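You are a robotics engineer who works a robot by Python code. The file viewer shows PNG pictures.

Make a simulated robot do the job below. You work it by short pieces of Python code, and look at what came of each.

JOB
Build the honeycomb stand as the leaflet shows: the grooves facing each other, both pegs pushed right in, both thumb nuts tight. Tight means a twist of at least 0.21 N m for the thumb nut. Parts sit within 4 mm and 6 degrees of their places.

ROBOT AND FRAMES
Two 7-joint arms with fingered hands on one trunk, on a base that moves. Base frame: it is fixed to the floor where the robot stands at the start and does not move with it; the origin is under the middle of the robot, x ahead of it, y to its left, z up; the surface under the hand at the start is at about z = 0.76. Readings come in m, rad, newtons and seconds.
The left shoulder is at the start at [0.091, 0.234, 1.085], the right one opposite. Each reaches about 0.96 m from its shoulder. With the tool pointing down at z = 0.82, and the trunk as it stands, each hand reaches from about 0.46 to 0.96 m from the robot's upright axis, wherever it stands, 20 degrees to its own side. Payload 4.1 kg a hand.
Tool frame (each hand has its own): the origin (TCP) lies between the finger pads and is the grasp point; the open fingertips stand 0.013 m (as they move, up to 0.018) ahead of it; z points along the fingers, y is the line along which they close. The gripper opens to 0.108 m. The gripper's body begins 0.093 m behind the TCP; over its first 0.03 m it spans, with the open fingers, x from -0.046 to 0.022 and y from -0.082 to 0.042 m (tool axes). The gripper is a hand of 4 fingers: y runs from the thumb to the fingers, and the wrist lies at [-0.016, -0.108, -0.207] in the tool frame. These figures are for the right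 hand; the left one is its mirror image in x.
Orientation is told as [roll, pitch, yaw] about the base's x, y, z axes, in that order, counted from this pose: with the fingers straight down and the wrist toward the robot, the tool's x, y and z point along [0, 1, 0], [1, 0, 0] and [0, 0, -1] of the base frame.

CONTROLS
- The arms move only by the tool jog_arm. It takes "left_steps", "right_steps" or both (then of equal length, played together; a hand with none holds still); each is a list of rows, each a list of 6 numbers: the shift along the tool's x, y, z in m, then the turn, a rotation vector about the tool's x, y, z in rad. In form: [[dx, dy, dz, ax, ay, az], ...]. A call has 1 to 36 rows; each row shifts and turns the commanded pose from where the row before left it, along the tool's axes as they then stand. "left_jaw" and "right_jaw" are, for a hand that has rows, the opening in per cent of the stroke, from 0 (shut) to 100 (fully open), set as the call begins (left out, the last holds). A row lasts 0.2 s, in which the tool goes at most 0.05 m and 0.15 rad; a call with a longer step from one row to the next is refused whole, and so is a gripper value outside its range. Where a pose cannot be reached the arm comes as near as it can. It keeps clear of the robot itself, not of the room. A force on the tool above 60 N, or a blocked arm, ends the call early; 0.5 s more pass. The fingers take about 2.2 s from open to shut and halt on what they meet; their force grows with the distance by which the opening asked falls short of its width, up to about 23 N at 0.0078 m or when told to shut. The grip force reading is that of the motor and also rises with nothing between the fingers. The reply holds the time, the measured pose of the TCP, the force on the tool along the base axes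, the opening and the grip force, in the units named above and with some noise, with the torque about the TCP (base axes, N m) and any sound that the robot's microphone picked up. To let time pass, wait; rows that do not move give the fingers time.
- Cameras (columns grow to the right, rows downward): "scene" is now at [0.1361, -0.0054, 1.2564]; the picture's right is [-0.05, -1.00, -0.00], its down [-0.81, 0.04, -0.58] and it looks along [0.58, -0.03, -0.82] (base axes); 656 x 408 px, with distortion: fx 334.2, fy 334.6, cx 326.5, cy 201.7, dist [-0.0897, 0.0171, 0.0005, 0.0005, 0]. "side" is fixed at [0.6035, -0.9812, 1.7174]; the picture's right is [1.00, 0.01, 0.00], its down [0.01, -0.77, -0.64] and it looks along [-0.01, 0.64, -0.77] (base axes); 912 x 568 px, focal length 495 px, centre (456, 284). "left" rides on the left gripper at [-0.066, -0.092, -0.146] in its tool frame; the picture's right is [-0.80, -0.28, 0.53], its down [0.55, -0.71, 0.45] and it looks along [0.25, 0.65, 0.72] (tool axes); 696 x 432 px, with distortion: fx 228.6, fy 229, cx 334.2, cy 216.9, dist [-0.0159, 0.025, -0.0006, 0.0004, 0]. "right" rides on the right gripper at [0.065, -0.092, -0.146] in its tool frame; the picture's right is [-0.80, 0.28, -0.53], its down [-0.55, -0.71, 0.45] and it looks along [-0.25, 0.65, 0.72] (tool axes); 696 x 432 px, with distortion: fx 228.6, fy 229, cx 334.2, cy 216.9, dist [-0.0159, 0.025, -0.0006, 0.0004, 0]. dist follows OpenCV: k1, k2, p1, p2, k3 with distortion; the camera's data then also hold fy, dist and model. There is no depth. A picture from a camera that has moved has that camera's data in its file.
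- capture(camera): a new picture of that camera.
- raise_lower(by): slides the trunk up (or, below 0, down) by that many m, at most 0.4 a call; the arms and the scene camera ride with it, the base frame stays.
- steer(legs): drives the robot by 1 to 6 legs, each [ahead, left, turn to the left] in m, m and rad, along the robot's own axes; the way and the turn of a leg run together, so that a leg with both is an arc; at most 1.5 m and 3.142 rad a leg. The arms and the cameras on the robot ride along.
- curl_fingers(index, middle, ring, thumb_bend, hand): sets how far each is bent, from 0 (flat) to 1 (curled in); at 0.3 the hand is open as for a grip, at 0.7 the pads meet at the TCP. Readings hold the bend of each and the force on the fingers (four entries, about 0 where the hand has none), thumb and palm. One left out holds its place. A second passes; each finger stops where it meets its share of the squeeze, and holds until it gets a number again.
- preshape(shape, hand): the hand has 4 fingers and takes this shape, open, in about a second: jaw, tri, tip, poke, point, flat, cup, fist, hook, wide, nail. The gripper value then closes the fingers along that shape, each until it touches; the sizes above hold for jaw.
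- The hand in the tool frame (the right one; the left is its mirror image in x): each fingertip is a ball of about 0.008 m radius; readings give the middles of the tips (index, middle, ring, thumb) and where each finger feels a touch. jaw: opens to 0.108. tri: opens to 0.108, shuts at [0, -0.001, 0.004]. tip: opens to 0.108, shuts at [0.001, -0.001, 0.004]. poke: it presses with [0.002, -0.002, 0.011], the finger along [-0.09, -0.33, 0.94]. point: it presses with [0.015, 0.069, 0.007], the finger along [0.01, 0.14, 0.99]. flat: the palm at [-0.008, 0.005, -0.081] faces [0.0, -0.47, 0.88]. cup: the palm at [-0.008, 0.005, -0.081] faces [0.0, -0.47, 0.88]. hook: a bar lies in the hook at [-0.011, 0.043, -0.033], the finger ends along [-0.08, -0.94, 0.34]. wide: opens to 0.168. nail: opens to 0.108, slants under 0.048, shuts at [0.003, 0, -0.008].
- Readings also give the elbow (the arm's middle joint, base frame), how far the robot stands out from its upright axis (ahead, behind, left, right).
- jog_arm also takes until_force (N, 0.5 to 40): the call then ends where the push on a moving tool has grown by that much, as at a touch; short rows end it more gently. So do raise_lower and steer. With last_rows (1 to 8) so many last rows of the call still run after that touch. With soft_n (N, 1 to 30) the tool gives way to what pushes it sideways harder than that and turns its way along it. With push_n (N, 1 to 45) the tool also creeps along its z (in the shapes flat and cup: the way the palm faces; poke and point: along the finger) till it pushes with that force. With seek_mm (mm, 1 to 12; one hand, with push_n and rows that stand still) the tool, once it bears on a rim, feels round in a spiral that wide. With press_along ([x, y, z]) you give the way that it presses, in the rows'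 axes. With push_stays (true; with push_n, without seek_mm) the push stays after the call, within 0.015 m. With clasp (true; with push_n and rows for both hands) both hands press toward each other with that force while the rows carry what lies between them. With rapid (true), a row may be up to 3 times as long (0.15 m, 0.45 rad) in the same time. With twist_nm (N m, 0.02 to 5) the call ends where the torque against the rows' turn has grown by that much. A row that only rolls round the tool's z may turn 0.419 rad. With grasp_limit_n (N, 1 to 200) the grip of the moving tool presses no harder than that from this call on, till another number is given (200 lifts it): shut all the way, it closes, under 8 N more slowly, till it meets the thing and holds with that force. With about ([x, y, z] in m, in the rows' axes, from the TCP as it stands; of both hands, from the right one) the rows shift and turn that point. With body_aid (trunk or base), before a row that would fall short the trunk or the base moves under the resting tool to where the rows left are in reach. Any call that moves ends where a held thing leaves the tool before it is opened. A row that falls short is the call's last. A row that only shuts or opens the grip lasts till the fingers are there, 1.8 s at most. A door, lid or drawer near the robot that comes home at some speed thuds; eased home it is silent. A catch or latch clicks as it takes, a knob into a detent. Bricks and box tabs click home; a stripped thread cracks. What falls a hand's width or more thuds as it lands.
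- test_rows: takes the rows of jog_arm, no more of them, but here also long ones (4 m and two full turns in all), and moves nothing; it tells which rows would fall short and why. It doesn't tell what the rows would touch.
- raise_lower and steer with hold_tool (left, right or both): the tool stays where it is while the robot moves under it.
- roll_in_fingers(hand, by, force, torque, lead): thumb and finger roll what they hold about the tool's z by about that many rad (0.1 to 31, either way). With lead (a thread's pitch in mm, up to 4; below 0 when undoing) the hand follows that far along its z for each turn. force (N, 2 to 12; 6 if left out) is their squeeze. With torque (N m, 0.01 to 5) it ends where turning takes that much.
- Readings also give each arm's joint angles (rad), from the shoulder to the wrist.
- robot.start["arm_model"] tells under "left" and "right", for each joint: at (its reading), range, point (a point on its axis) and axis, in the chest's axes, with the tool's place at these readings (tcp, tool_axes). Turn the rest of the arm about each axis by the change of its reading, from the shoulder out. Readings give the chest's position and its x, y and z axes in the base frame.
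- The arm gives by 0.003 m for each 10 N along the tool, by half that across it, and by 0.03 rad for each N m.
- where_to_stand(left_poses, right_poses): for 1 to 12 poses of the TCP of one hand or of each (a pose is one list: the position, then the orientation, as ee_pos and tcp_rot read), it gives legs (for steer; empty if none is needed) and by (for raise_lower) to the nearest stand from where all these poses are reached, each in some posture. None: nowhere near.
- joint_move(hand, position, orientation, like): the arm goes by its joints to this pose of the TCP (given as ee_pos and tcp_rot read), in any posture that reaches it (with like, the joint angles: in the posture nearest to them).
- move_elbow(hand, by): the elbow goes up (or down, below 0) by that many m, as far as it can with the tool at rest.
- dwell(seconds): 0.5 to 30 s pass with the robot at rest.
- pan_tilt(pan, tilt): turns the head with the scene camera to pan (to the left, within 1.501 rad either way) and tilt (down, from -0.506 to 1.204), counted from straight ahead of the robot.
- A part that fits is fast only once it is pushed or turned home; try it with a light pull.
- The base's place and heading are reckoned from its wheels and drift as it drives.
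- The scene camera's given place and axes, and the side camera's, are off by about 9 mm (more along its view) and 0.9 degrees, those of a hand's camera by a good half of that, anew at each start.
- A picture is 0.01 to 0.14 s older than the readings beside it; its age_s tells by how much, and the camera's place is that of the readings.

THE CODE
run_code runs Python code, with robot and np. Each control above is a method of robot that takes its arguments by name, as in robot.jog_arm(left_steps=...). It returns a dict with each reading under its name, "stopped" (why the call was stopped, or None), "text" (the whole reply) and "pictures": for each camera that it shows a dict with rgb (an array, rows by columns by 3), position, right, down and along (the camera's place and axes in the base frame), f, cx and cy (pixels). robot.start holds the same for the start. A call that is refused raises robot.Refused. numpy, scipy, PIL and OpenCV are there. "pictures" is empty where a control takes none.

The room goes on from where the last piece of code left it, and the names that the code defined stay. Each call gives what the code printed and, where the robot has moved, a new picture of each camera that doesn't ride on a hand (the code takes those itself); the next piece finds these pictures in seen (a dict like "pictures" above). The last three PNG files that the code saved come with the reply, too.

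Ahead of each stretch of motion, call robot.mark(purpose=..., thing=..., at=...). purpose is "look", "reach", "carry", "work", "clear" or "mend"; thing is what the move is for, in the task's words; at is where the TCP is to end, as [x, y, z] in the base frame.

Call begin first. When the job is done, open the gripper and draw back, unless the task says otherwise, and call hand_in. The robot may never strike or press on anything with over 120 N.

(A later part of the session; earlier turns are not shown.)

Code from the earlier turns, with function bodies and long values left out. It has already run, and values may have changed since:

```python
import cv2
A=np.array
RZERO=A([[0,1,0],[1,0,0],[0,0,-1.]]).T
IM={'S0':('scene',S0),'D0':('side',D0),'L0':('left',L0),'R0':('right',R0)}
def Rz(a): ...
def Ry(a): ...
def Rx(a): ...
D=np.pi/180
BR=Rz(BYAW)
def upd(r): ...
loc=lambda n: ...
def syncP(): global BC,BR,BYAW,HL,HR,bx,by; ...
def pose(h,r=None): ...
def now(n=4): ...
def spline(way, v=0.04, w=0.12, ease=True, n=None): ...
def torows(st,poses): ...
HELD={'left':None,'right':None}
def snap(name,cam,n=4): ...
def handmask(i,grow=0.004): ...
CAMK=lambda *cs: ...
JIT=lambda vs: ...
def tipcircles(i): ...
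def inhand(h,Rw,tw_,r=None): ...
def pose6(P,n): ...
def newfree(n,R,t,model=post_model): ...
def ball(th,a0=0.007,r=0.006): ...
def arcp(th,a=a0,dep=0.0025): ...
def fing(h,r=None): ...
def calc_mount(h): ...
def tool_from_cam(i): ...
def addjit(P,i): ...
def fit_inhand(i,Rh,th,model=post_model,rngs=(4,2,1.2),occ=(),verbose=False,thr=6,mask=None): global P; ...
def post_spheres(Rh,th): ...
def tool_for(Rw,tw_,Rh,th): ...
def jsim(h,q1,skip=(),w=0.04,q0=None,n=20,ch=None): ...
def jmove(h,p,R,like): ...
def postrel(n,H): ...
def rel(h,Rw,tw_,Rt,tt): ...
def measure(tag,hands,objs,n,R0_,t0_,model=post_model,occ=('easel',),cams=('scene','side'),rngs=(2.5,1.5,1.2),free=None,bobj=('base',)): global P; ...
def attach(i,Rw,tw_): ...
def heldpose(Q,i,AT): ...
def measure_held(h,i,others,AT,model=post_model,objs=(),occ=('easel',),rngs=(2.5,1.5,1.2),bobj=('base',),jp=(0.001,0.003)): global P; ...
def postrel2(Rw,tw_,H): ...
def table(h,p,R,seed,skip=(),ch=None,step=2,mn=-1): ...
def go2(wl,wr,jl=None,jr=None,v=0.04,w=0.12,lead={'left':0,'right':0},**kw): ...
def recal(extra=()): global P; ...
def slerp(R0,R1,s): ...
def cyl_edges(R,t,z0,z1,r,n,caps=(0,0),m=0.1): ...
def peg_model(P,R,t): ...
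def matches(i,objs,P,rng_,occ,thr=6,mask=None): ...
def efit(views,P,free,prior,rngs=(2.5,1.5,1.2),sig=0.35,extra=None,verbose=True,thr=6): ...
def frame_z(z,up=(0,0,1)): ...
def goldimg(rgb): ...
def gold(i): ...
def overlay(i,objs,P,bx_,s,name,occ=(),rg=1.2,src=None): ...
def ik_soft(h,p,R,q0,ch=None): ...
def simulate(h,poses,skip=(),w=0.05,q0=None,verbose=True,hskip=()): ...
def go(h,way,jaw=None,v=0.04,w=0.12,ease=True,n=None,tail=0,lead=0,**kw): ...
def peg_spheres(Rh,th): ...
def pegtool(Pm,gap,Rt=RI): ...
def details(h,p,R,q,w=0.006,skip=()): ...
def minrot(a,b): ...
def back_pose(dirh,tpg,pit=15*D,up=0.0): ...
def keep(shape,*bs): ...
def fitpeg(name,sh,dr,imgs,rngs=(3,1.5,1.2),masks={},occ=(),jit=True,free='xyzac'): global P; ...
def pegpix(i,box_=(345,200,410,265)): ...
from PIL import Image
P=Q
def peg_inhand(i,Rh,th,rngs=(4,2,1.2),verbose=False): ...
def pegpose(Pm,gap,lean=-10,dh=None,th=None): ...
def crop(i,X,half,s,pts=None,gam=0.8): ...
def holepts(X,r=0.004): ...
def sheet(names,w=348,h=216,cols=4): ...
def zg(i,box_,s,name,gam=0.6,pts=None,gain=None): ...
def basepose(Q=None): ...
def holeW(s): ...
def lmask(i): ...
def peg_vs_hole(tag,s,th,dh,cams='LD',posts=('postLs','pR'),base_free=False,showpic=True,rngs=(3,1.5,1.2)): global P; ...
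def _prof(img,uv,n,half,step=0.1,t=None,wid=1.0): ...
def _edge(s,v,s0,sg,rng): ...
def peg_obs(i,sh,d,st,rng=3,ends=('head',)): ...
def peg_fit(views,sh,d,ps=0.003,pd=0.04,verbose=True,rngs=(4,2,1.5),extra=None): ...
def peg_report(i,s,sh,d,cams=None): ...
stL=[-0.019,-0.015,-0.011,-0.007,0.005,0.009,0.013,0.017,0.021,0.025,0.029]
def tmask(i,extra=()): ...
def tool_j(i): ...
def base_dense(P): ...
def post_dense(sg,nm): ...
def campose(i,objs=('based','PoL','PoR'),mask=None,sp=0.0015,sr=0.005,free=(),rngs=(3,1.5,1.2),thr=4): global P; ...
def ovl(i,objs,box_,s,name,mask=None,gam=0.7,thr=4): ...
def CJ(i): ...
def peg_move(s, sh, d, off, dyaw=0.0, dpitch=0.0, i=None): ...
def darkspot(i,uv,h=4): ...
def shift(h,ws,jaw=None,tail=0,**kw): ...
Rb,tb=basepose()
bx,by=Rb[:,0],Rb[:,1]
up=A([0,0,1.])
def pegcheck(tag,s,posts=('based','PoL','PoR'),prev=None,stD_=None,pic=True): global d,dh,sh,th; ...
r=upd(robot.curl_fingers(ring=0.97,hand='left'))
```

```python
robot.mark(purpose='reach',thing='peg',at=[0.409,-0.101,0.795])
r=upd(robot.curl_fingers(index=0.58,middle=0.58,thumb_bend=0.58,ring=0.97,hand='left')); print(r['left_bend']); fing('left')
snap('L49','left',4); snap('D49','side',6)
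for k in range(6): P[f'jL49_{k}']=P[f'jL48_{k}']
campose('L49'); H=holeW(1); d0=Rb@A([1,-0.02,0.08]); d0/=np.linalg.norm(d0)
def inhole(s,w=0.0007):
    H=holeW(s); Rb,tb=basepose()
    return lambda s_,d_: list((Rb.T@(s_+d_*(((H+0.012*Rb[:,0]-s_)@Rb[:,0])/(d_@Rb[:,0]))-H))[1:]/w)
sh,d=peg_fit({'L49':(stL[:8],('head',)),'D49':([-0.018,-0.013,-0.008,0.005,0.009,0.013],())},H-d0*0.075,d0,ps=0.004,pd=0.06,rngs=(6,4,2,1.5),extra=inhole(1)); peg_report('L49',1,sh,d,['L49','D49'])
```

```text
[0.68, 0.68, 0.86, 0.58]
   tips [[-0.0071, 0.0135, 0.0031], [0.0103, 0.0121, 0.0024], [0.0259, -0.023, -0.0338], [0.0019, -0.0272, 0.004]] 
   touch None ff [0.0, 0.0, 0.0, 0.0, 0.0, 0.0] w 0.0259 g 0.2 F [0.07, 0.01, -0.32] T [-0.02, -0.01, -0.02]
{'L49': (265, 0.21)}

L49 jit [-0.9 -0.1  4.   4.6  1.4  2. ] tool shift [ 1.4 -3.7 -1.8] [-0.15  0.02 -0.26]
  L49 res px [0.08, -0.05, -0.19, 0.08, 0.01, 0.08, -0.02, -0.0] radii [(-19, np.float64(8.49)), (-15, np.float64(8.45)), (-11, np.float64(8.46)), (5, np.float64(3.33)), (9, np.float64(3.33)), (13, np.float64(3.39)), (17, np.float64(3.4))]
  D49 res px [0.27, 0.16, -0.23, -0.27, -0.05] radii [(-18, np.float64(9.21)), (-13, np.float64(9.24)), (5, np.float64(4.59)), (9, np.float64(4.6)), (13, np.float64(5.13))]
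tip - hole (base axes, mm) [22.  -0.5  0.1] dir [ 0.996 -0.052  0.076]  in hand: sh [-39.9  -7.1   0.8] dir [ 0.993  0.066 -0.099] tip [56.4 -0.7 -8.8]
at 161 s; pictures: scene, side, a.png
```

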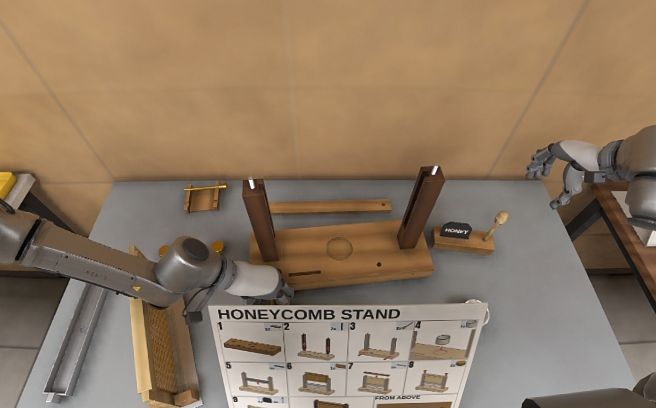

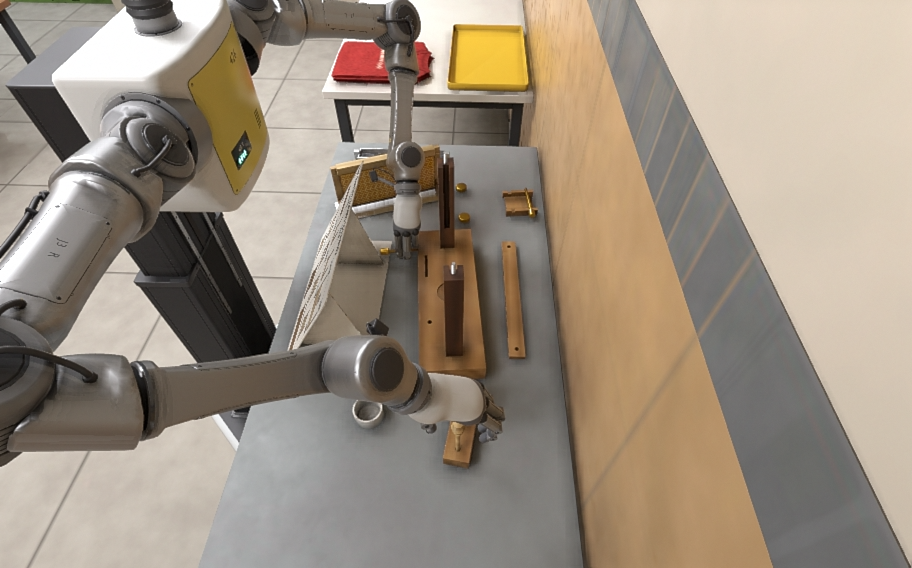

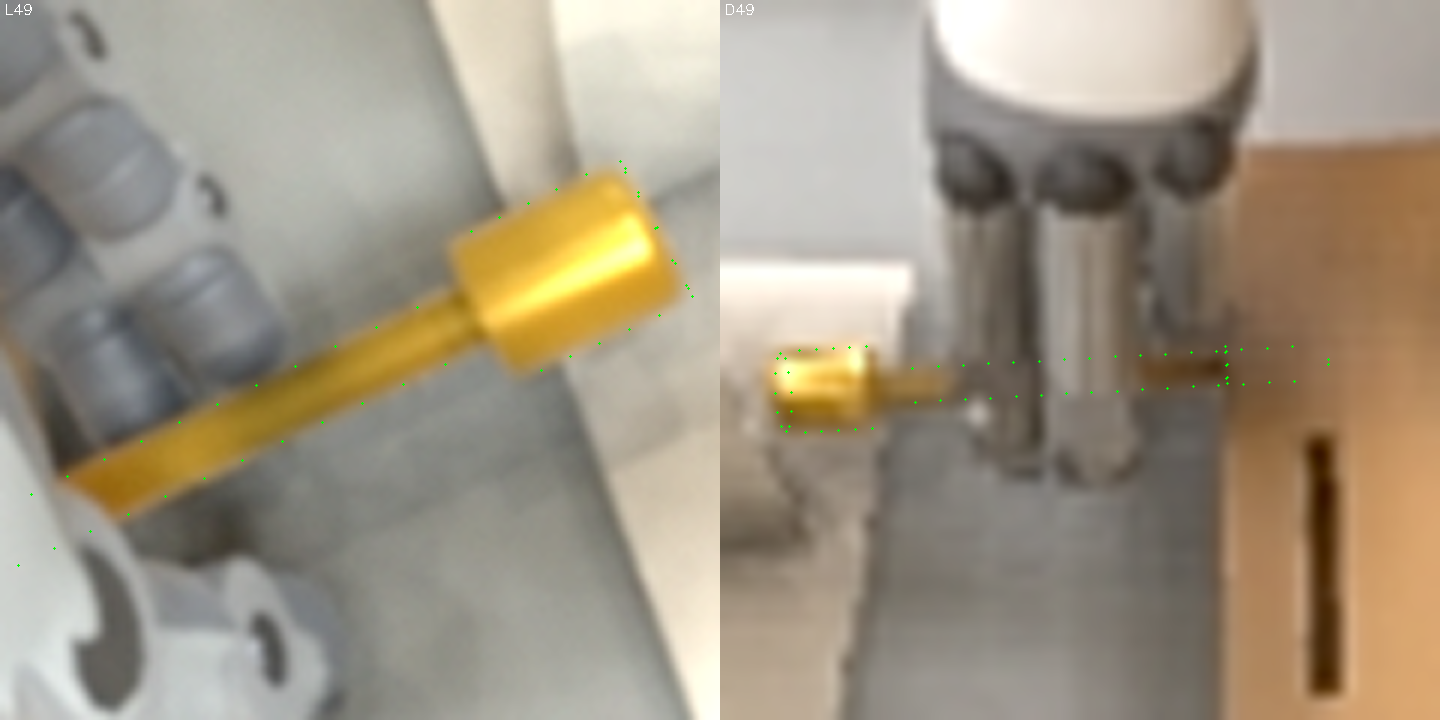

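```python
def voff(i):
    pj,Rj=tool_j(i); p0,R0=tool_from_cam(i); return pj-p0,Rj@R0.T
vo,vR=voff('L49'); hc=sh-d*0.009; print('head',hc,vo)
Rt=BR@Rx(-6*D)@Rz(-90*D)@RZERO
p,R=pose('left'); pU=A([0.432,hc[1]-vo[1]-0.001,0.815])
way=[(p+[-0.006,0.001,0.014],R),(pU,vR.T@Rt)]
r=go('left',way,v=0.012,grasp_limit_n=9); fing('left')
r=upd(robot.preshape(shape='tip',hand='left')); print(r['left_bend']); fing('left')
```

```text
head [ 0.4098 -0.0962  0.7854] [ 0.0014 -0.0037 -0.0018]
  go left 6 rows; stopped None err [ 0.  -0.1  0.5] [ 0.2 -0.1  0.1] F [-1.3, 0.2, 0.8] w 0.0369 q [1.051, 0.986, -2.1, 2.08, -0.412, -0.204, 1.246] elb [0.4319, 0.3091, 1.2124]  clr (0.034, 'easel')
   tips [[-0.0093, 0.0251, 0.0039], [0.0102, 0.0252, 0.004], [0.0255, -0.0241, -0.0457], [0.0023, -0.0261, 0.0032]] 
   touch None ff [0.0, 0.0, 0.0, 0.1, 0.0, 0.1] w 0.0369 g 0.1 F [-1.3, 0.2, 0.8] T [0.0, 0.01, -0.01]
[0.3, 0.91, 0.94, 0.3]
   tips [[-0.0009, 0.0609, 0.003], [0.0097, -0.0033, -0.0479], [0.0269, -0.0103, -0.0579], [0.0065, -0.0601, 0.0018]] 
   touch None ff [0.0, 0.1, 0.0, 0.0, 0.0, 0.1] w 0.1068 g 0.1 F [-0.1, -0.2, 1.2] T [0.0, 0.0, 0.0]
at 163 s; pictures: scene, side
```

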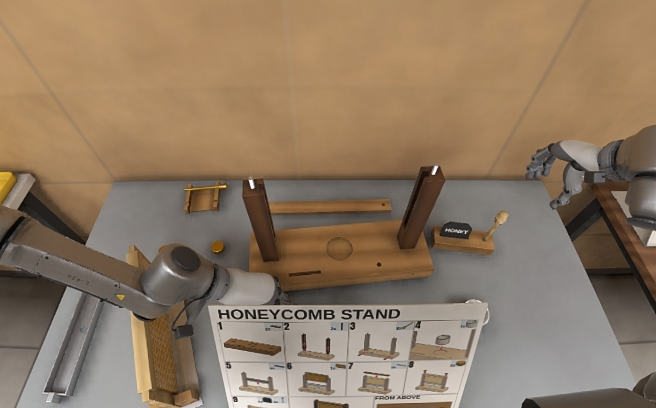

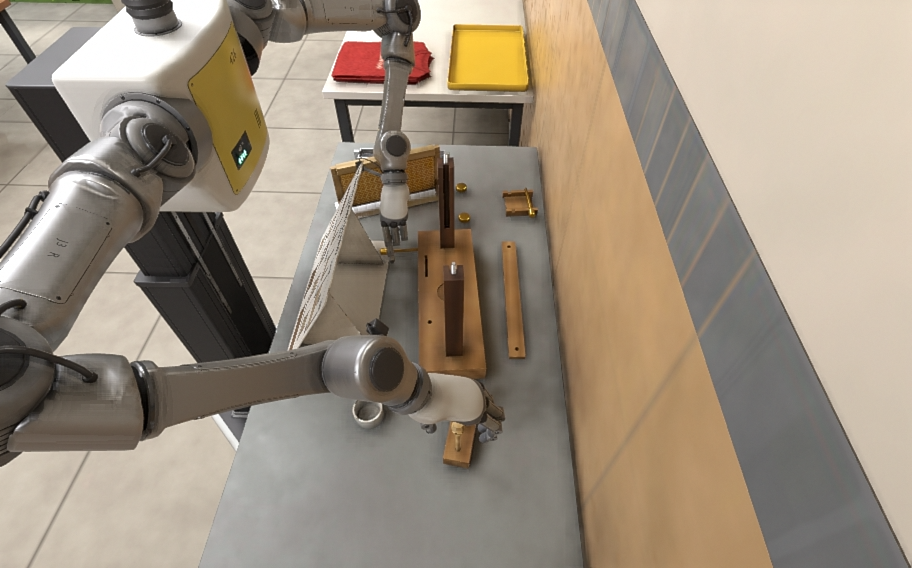

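```python
snap('L50','left',4)
for k in range(6): P[f'jL50_{k}']=P[f'jL49_{k}']
TIPX=[[(262,160),(330,150),(375,165),(380,215),(330,225)],[(300,260),(365,300),(365,365),(300,365),(250,300)]]
campose('L50',mask=tmask('L50',TIPX)); vo,vR=voff('L50')
sh,d=peg_fit({'L50':(stL,('head',))},sh,d,ps=0.002,pd=0.02,extra=inhole(1)); peg_report('L50',1,sh,d)
hc=sh-d*0.009
for lean in (-6,-10,-13):
    Rt=BR@Rx(lean*D)@Rz(-90*D)@RZERO; pG=hc-Rt@A([-0.001,0,0.0045])
    q=simulate('left',spline([pose('left'),(pG-vo,vR.T@Rt)],0.01),w=0.03,hskip=('gus1',)); details('left',pG,Rt,q,w=0.03)
    Re=BR@Ry(-8*D)@Rx(lean*D)@Rz(-90*D)@RZERO; pE=holeW(1)-bx*0.009-Re@A([-0.001,0,0.0045])
    simulate('left',spline([(pG,Rt),(pE,Re)],0.01),w=0.018,q0=q,hskip=('gus1','base'))
Image.fromarray(cv2.resize(IM['L50'][1]['rgb'],None,fx=2,fy=2,interpolation=cv2.INTER_CUBIC)).save('a.png')
```

```text
{'L50': (241, 0.24)}

L50 jit [ 1.3 -0.   2.5  5.1 -1.8  1.7] tool shift [-0.4 -2.4 -1.8] [-0.26 -0.09 -0.18]
  L50 res px [0.11, -0.16, -0.03, 0.11, 0.0, -0.1, 0.02, -0.04, 0.03, 0.03, 0.01] radii [(-19, np.float64(8.34)), (-15, np.float64(8.35)), (-7, np.float64(7.84)), (5, np.float64(3.34)), (9, np.float64(3.32)), (13, np.float64(3.21)), (17, np.float64(3.24)), (21, np.float64(3.16)), (25, np.float64(2.99)), (29, np.float64(2.75))]
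tip - hole (base axes, mm) [22.8 -0.4  0.8] dir [ 0.996 -0.051  0.078]  in hand: sh [-12.8  -3.5  27.7] dir [ 0.996  0.064 -0.068] tip [83.8  2.7 21. ]
left rows 6 arm (0.032, 'easel', 4) hand (0.014, 'efoot', 5) held (0.008, 'base', 0) bad [] marg 0.44 j6min 0.2 q [ 0.97  0.96 -2.08  2.04 -0.45 -0.21  1.23] elb [0.422 0.306 1.186]
      [('table', 'hand', 32, 0.018), ('easel', 'hand', 33, 0.021), ('easel', 'arm', 18, 0.032), ('efoot', 'hand', 32, 0.012), ('gus1', 'hand', 11, -0.002)]
left rows 10 arm (0.032, 'easel', 0) hand (0.013, 'efoot', 0) held (0.007, 'postL', 9) bad [] marg 0.48 j6min 0.18 q [ 1.    0.95 -2.    1.95 -0.46 -0.18  1.2 ] elb [0.431 0.299 1.193]
left rows 6 arm (0.037, 'easel', 0) hand (0.012, 'efoot', 5) held (0.008, 'base', 0) bad [] marg 0.45 j6min 0.12 q [ 0.85  1.01 -1.95  2.01 -0.5  -0.12  1.2 ] elb [0.391 0.324 1.168]
      [('table', 'hand', 32, 0.016), ('efoot', 'hand', 32, 0.01), ('gus1', 'hand', 11, -0.002), ('comb0', 'arm', 18, 0.038)]
left rows 10 arm (0.039, 'comb0', 0) hand (0.012, 'efoot', 0) held (0.007, 'postL', 9) bad [] marg 0.51 j6min 0.09 q [ 0.88  0.99 -1.87  1.92 -0.51 -0.09  1.17] elb [0.402 0.316 1.171]
left rows 6 arm (0.026, 'comb0', 5) hand (0.011, 'efoot', 5) held (0.008, 'base', 0) bad [] marg 0.45 j6min 0.04 q [ 0.75  1.03 -1.84  1.99 -0.53 -0.04  1.17] elb [0.367 0.335 1.153]
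      [('table', 'hand', 32, 0.015), ('efoot', 'hand', 32, 0.009), ('gus1', 'hand', 11, -0.001), ('comb0', 'arm', 18, 0.026)]
left rows 10 arm (0.027, 'comb0', 0) hand (0.011, 'efoot', 0) held (0.007, 'postL', 9) bad [] marg 0.54 j6min 0.01 q [ 0.78  1.   -1.76  1.89 -0.54 -0.01  1.14] elb [0.38  0.326 1.154]
at 163 s; pictures: a.png
```

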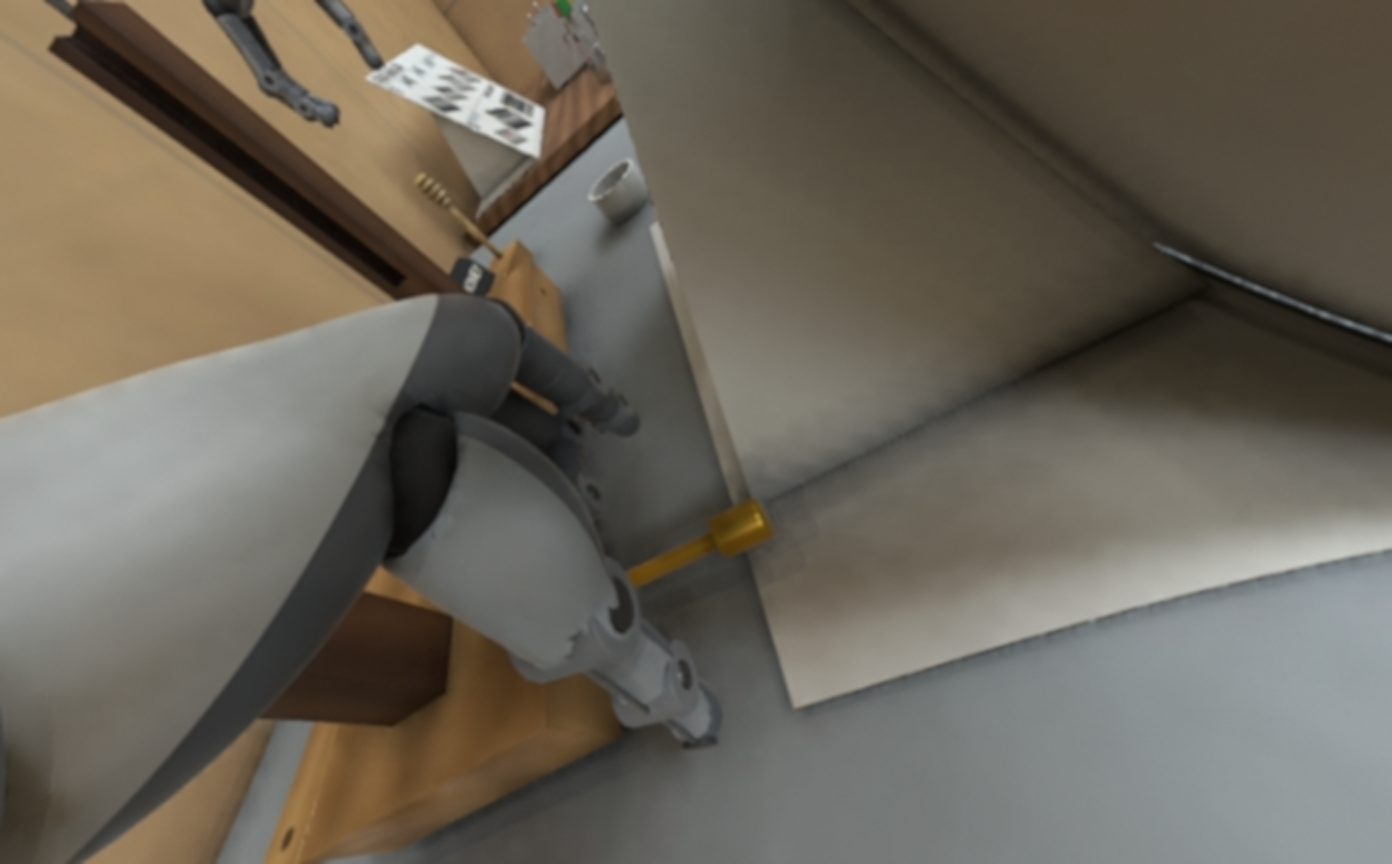

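```python
lean=-8
Rt=BR@Rx(lean*D)@Rz(-90*D)@RZERO; hc=sh-d*0.0085; pG=hc-Rt@A([-0.001,0,0.0045]); vo=A([0.0005,-0.003,-0.0018])
HELD['left']=None
r=go('left',[(pG-vo,vR.T@Rt)],jaw=32,n=8,tail=1); fing('left')
snap('L51','left',4); snap('D51','side',6)
for k in range(6): P[f'jL51_{k}']=P[f'jL49_{k}']
TIPX2=[[(262,160),(330,180),(350,215),(350,250),(320,250)],[(300,260),(350,270),(352,320),(300,330),(250,300)]]
campose('L51',mask=tmask('L51',TIPX2)); vo,vR=voff('L51')
sh,d=peg_fit({'L51':(stL[:4],('head',))},sh,d,ps=0.001,pd=0.01,extra=inhole(1)); peg_report('L51',1,sh,d,['L51','D51'])
```

```text
go left 9 rows; stopped None err [-0.1 -0.5  0.1] [ 0.1 -0.1  0.2] F [-0.1, -0.1, 0.3] w 0.0364 q [0.909, 0.99, -2.019, 2.039, -0.473, -0.178, 1.211] elb [0.4046, 0.319, 1.1779]  clr (0.037, 'easel')
   tips [[0.0, 0.0264, 0.0041], [0.0098, -0.0036, -0.0515], [0.0266, -0.0079, -0.0601], [0.0025, -0.0259, 0.0033]] 
   touch None ff [0.0, 0.0, 0.0, 0.0, 0.1, 0.0] w 0.0364 g 0.1 F [-0.1, -0.1, 0.3] T [0.02, -0.01, -0.02]
{'L51': (240, 0.23)}

L51 jit [-0.3  1.   2.9  7.7  2.7  3. ] tool shift [ 0.8 -2.5 -1.8] [-0.23  0.05 -0.44]
  L51 res px [0.29, 0.12, -0.27, -0.16, 0.06] radii [(-19, np.float64(8.51)), (-15, np.float64(8.34)), (-11, np.float64(8.07)), (-7, np.float64(8.1))]
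tip - hole (base axes, mm) [25.7 -0.9  1.2] dir [ 0.995 -0.055  0.081]  in hand: sh [8.6 0.5 3.4] dir [ 0.995  0.066 -0.075] tip [105.1   7.   -3.8]
at 166 s; pictures: scene, side, a.png
```

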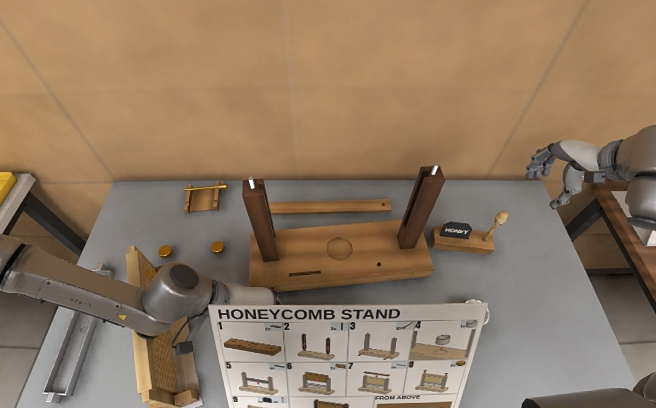

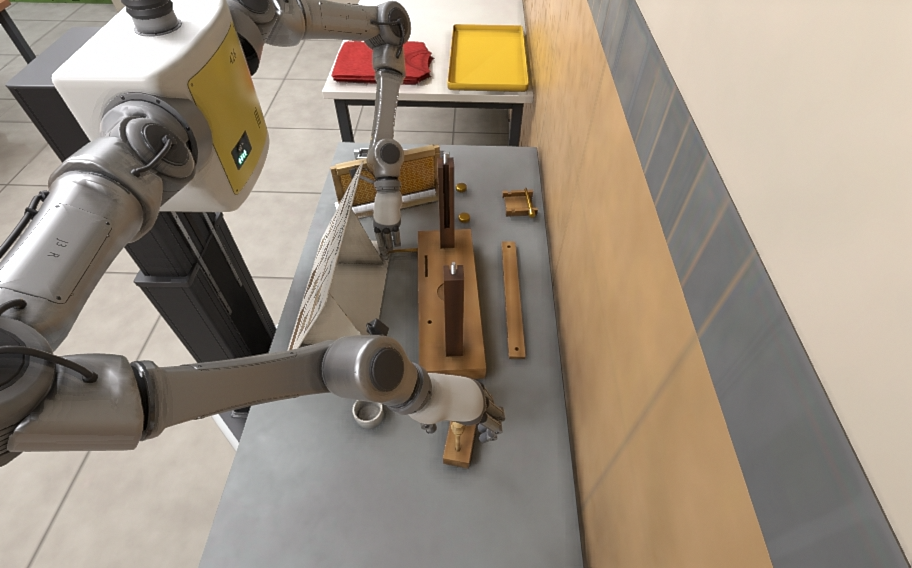

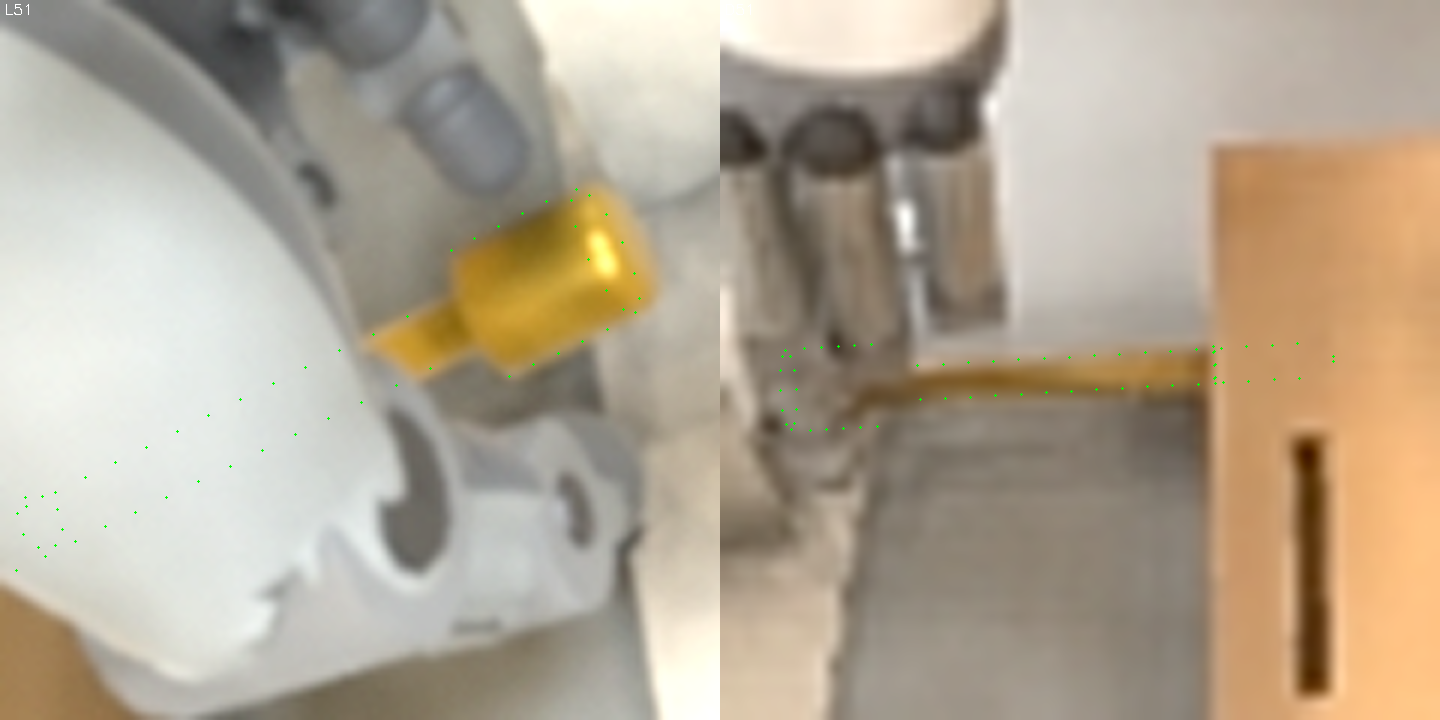

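```python
r=shift('left',[-0.0015*bx]+[[0,0,0]]*3,jaw=0,grasp_limit_n=8); fing('left')
```

```text
shift left moved [-0.5 -0.1  0.4] stopped None F [0.0, -0.13, 0.06] T [0.0, 0.01, -0.01] w 0.0136 
   tips [[0.0012, 0.0172, 0.0044], [0.0098, -0.0036, -0.0515], [0.0266, -0.0079, -0.0601], [0.0004, -0.0139, 0.0028]] 
   touch [[0.0, 0.0098, 0.0055], None, None, [0.0005, -0.0072, 0.0049]] ff [1.4, 0.0, 0.1, 0.0, 1.3, 0.0] w 0.0136 g 6.4 F [0.0, -0.13, 0.06] T [0.0, 0.01, -0.01]
at 167 s; pictures: scene, side
```

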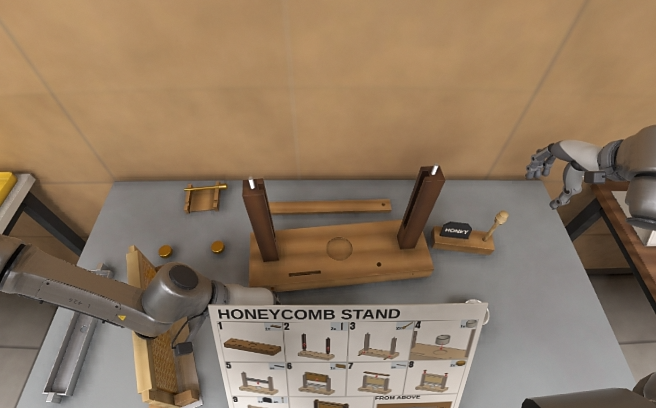

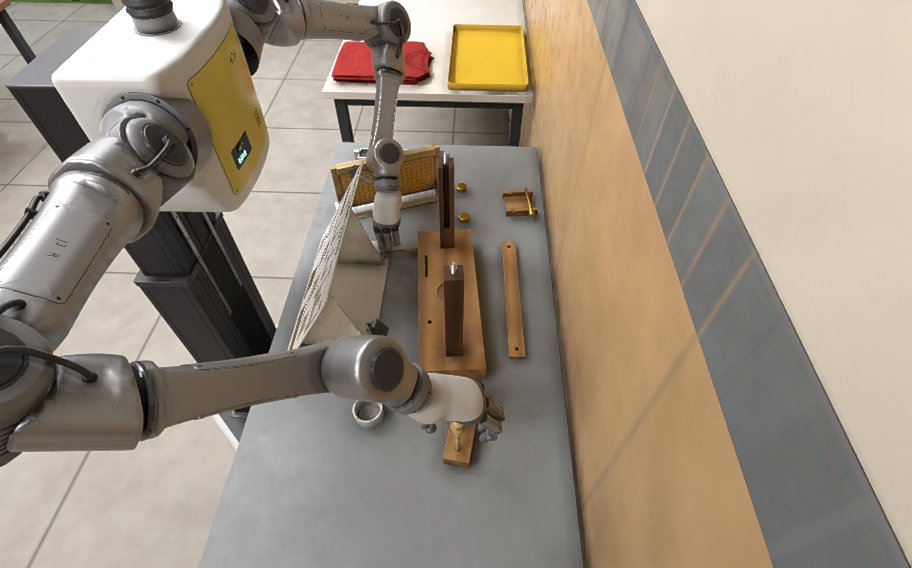

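```python
hp=A([0.0005,0.0013,0.005]); vo=A([0.0006,-0.003,-0.0018]); H=holeW(1)
p,R=pose('left'); cur=p+vo+R@hp; print(Rb.T@(cur-H))
def headpose(s,gap,roll,lean=-8):
    Rr=vR.T@BR@Ry(roll*D)@Rx(lean*D)@Rz(-90*D)@RZERO; return holeW(s)-bx*(0.0095+gap)-vo-Rr@hp,Rr
way=[headpose(1,0.060,-1),headpose(1,0.035,-4),headpose(1,0.002,-8)]
robot.mark(purpose='work',thing='peg',at=list(map(float,way[-1][0])))
r=go('left',way,v=0.005,ease=False,until_force=5,tail=2); fing('left')
p,R=pose('left'); print(Rb.T@(p+vo+R@hp-H))
snap('L52','left',4); snap('D52','side',6)
Image.fromarray(np.hstack([crop('L52',H,60,6),crop('D52',H,30,12)])).save('a.png')
```

```text
[-0.0813  0.0031 -0.0073]
  go left 17 rows; stopped None err [-2.1 -0.9  0.2] [-0.4  0.  -0.4] F [-0.8, -2.8, -1.0] w 0.0146 q [0.923, 0.995, -1.93, 1.963, -0.483, -0.15, 1.161] elb [0.4104, 0.316, 1.183]  clr (0.059, 'easel')
   tips [[0.0004, 0.0151, 0.0038], [0.0086, -0.0032, -0.0643], [0.0275, -0.0042, -0.071], [-0.0002, -0.0125, 0.0031]] 
   touch [[-0.0009, 0.0097, 0.0045], None, None, [0.0001, -0.0074, 0.0039]] ff [7.8, 0.1, 0.0, 0.0, 5.3, 0.0] w 0.0146 g 7.8 F [-1.52, -2.46, -0.42] T [0.02, 0.02, 0.05]
[-0.0137 -0.0008  0.0002]
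at 171 s; pictures: scene, side, a.png
```

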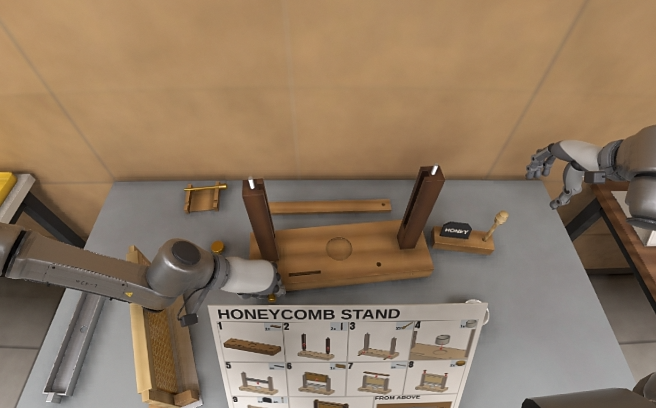

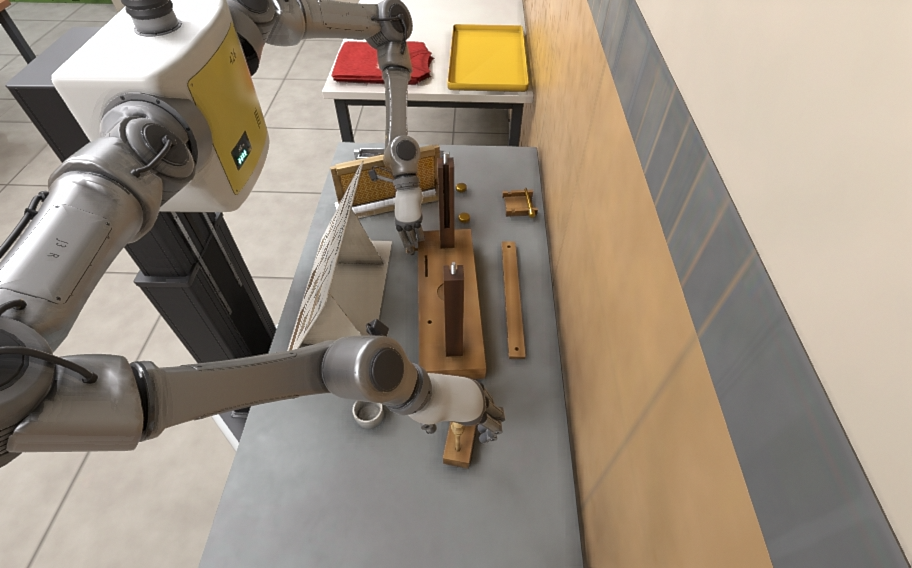

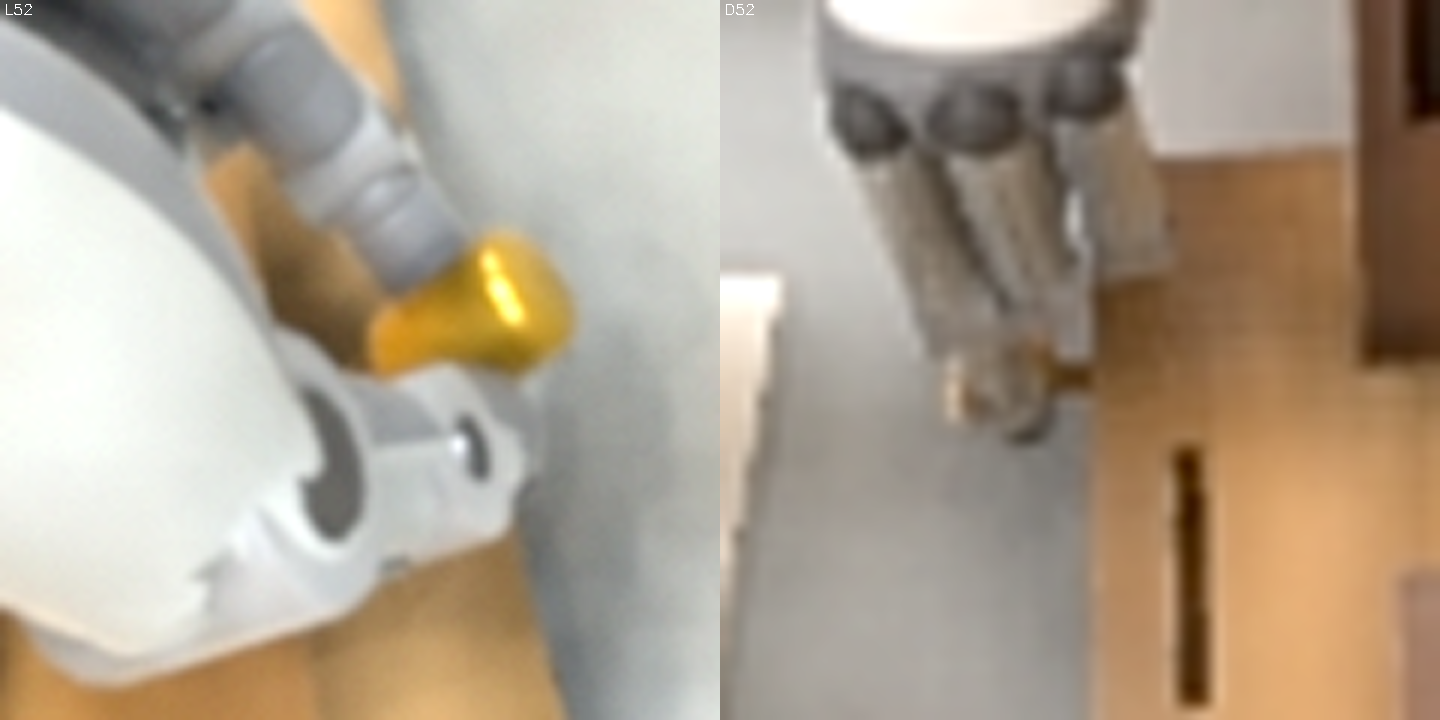

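```python
r=shift('left',[0.0015*bx-0.0007*by]+[0.0015*bx]*8,until_force=9,tail=2,grasp_limit_n=12); fing('left'); print(r['text'][-300:])
p,R=pose('left'); print(Rb.T@(p+vo+R@hp-H))
snap('L53','left',4); snap('D53','side',6)
Image.fromarray(np.hstack([crop('L53',H,60,6),crop('D53',H,30,12)])).save('a.png')
```

```text
shift left moved [10.1 -0.2 -0.2] stopped stopped in row 10 (left hand): the force on the tool changed by as much as was asked; the commanded pose now lies on the row's line, as far along as the tool got F [-1.1, -0.5, -1.0] T [0.0, 0.04, 0.03] w 0.0148 
   tips [[-0.0007, 0.0154, 0.0041], [0.0086, -0.0032, -0.0643], [0.0275, -0.0042, -0.071], [-0.0005, -0.0127, 0.0024]] 
   touch [[-0.0013, 0.0093, 0.0048], None, None, [0.0, -0.0084, 0.0042]] ff [9.8, 0.0, 0.0, 0.0, 11.3, 0.0] w 0.0148 g 11.9 F [-1.1, -0.5, -1.0] T [0.0, 0.04, 0.03]
832, -0.1932, 1.2972]
chest axes: [[1.0, -0.0015, -0.0032], [0.0015, 1.0, 0.0009], [0.0032, -0.0009, 1.0]]
head pan, tilt: [-0.051, 0.949]
stopped in row 10 (left hand): the force on the tool changed by as much as was asked; the commanded pose now lies on the row's line, as far along as the tool got
[-0.0036 -0.0016 -0.    ]
at 173 s; pictures: scene, side, a.png
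```

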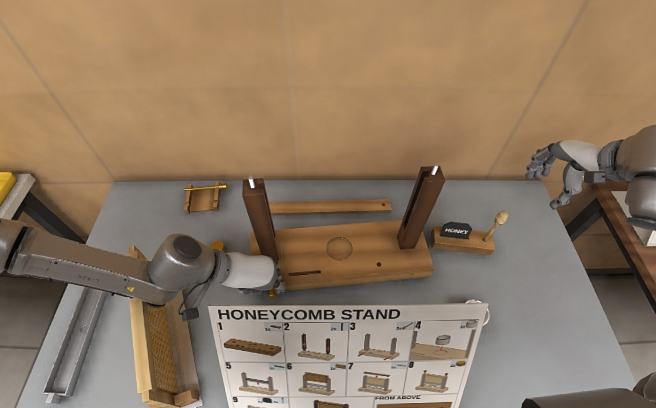

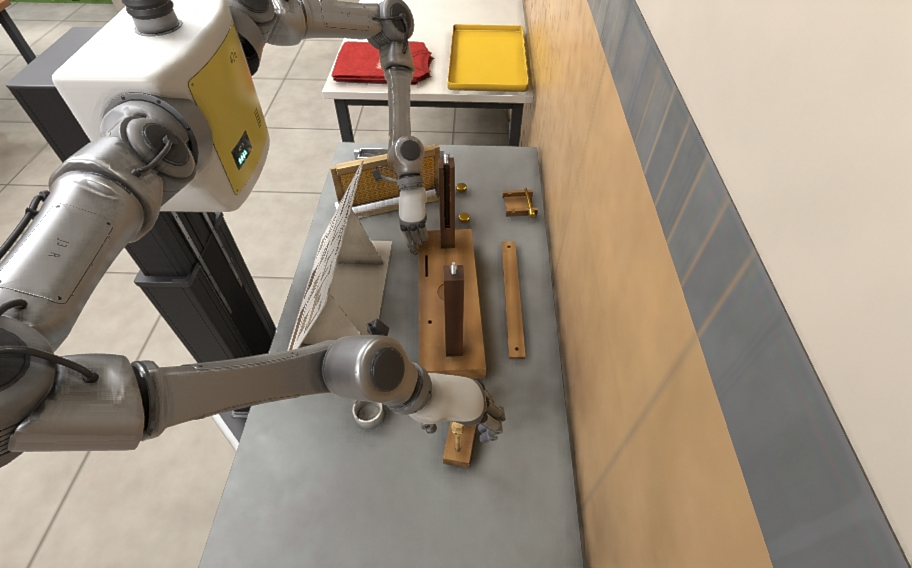

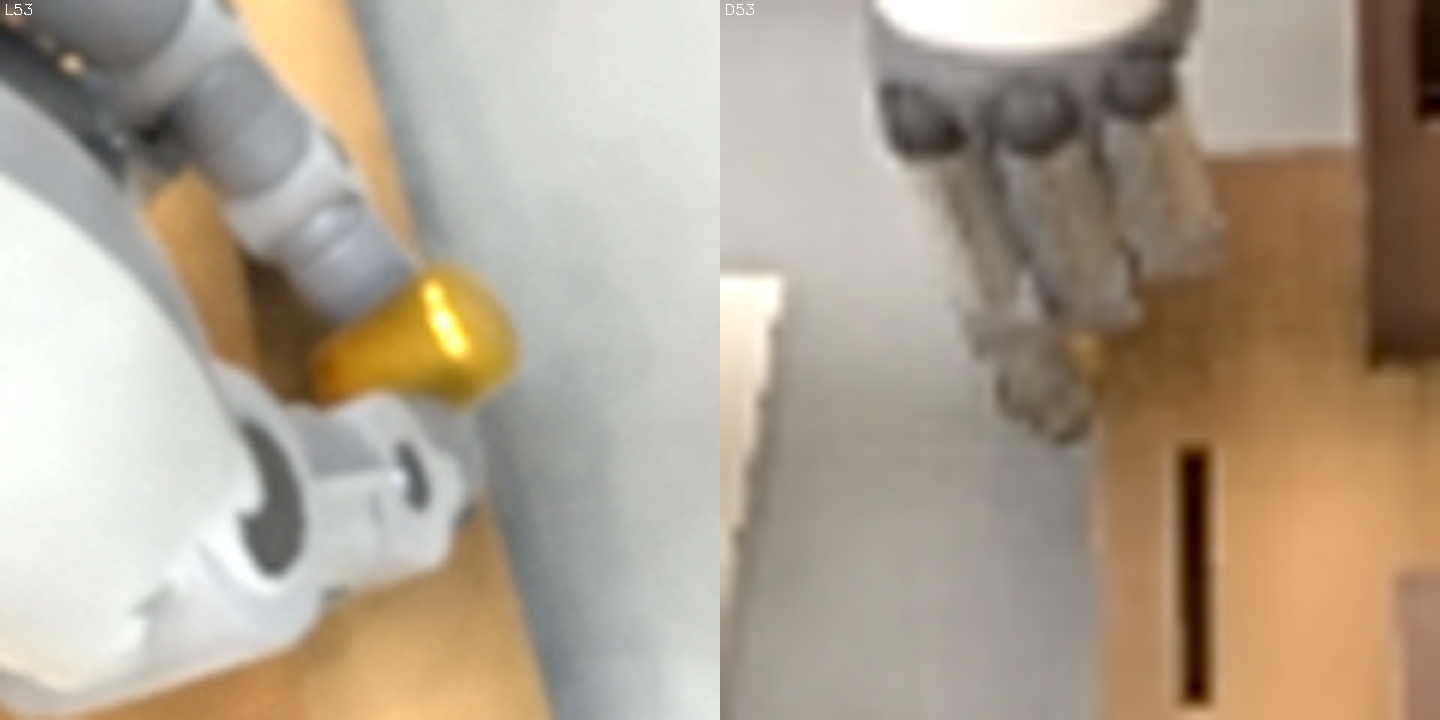

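```python
ims=[]
for i in ('L52','L53'):
    for k in range(6): P[f'j{i}_{k}']=P[f'jL51_{k}']
    campose(i,mask=tmask(i,[[(262,160),(330,190),(350,235),(355,260),(320,270)]]),sp=0.003,rngs=(5,3,1.5,1.2))
    H=holeW(1); ring=lambda z,r_:[H+bx*z+r_*(np.cos(a)*by+np.sin(a)*up) for a in np.linspace(0,6.283,16,endpoint=False)]
    ims.append(crop(i,H-bx*0.012,30,12,np.r_[ring(0,0.0087),ring(-0.022,0.0087)],gam=0.6))
Image.fromarray(np.hstack(ims)).save('a.png')
ovl('L53',['based','PoL','PoR'],(0,0,460,432),3,'b.png',tmask('L53'))
```

```text
{'L52': (308, 0.16)}

L52 jit [-1.1 -0.9  2.4  5.8 -1.   2.4] tool shift [ 0.9 -3.4  0.3] [-0.22 -0.08 -0.28]
{'L53': (310, 0.19)}

L53 jit [ 0.4 -1.6  1.3  4.   0.5 -0.5] tool shift [-1.1 -2.5 -0.1] [-0.16  0.07 -0.15]
at 173 s; pictures: a.png, b.png
```

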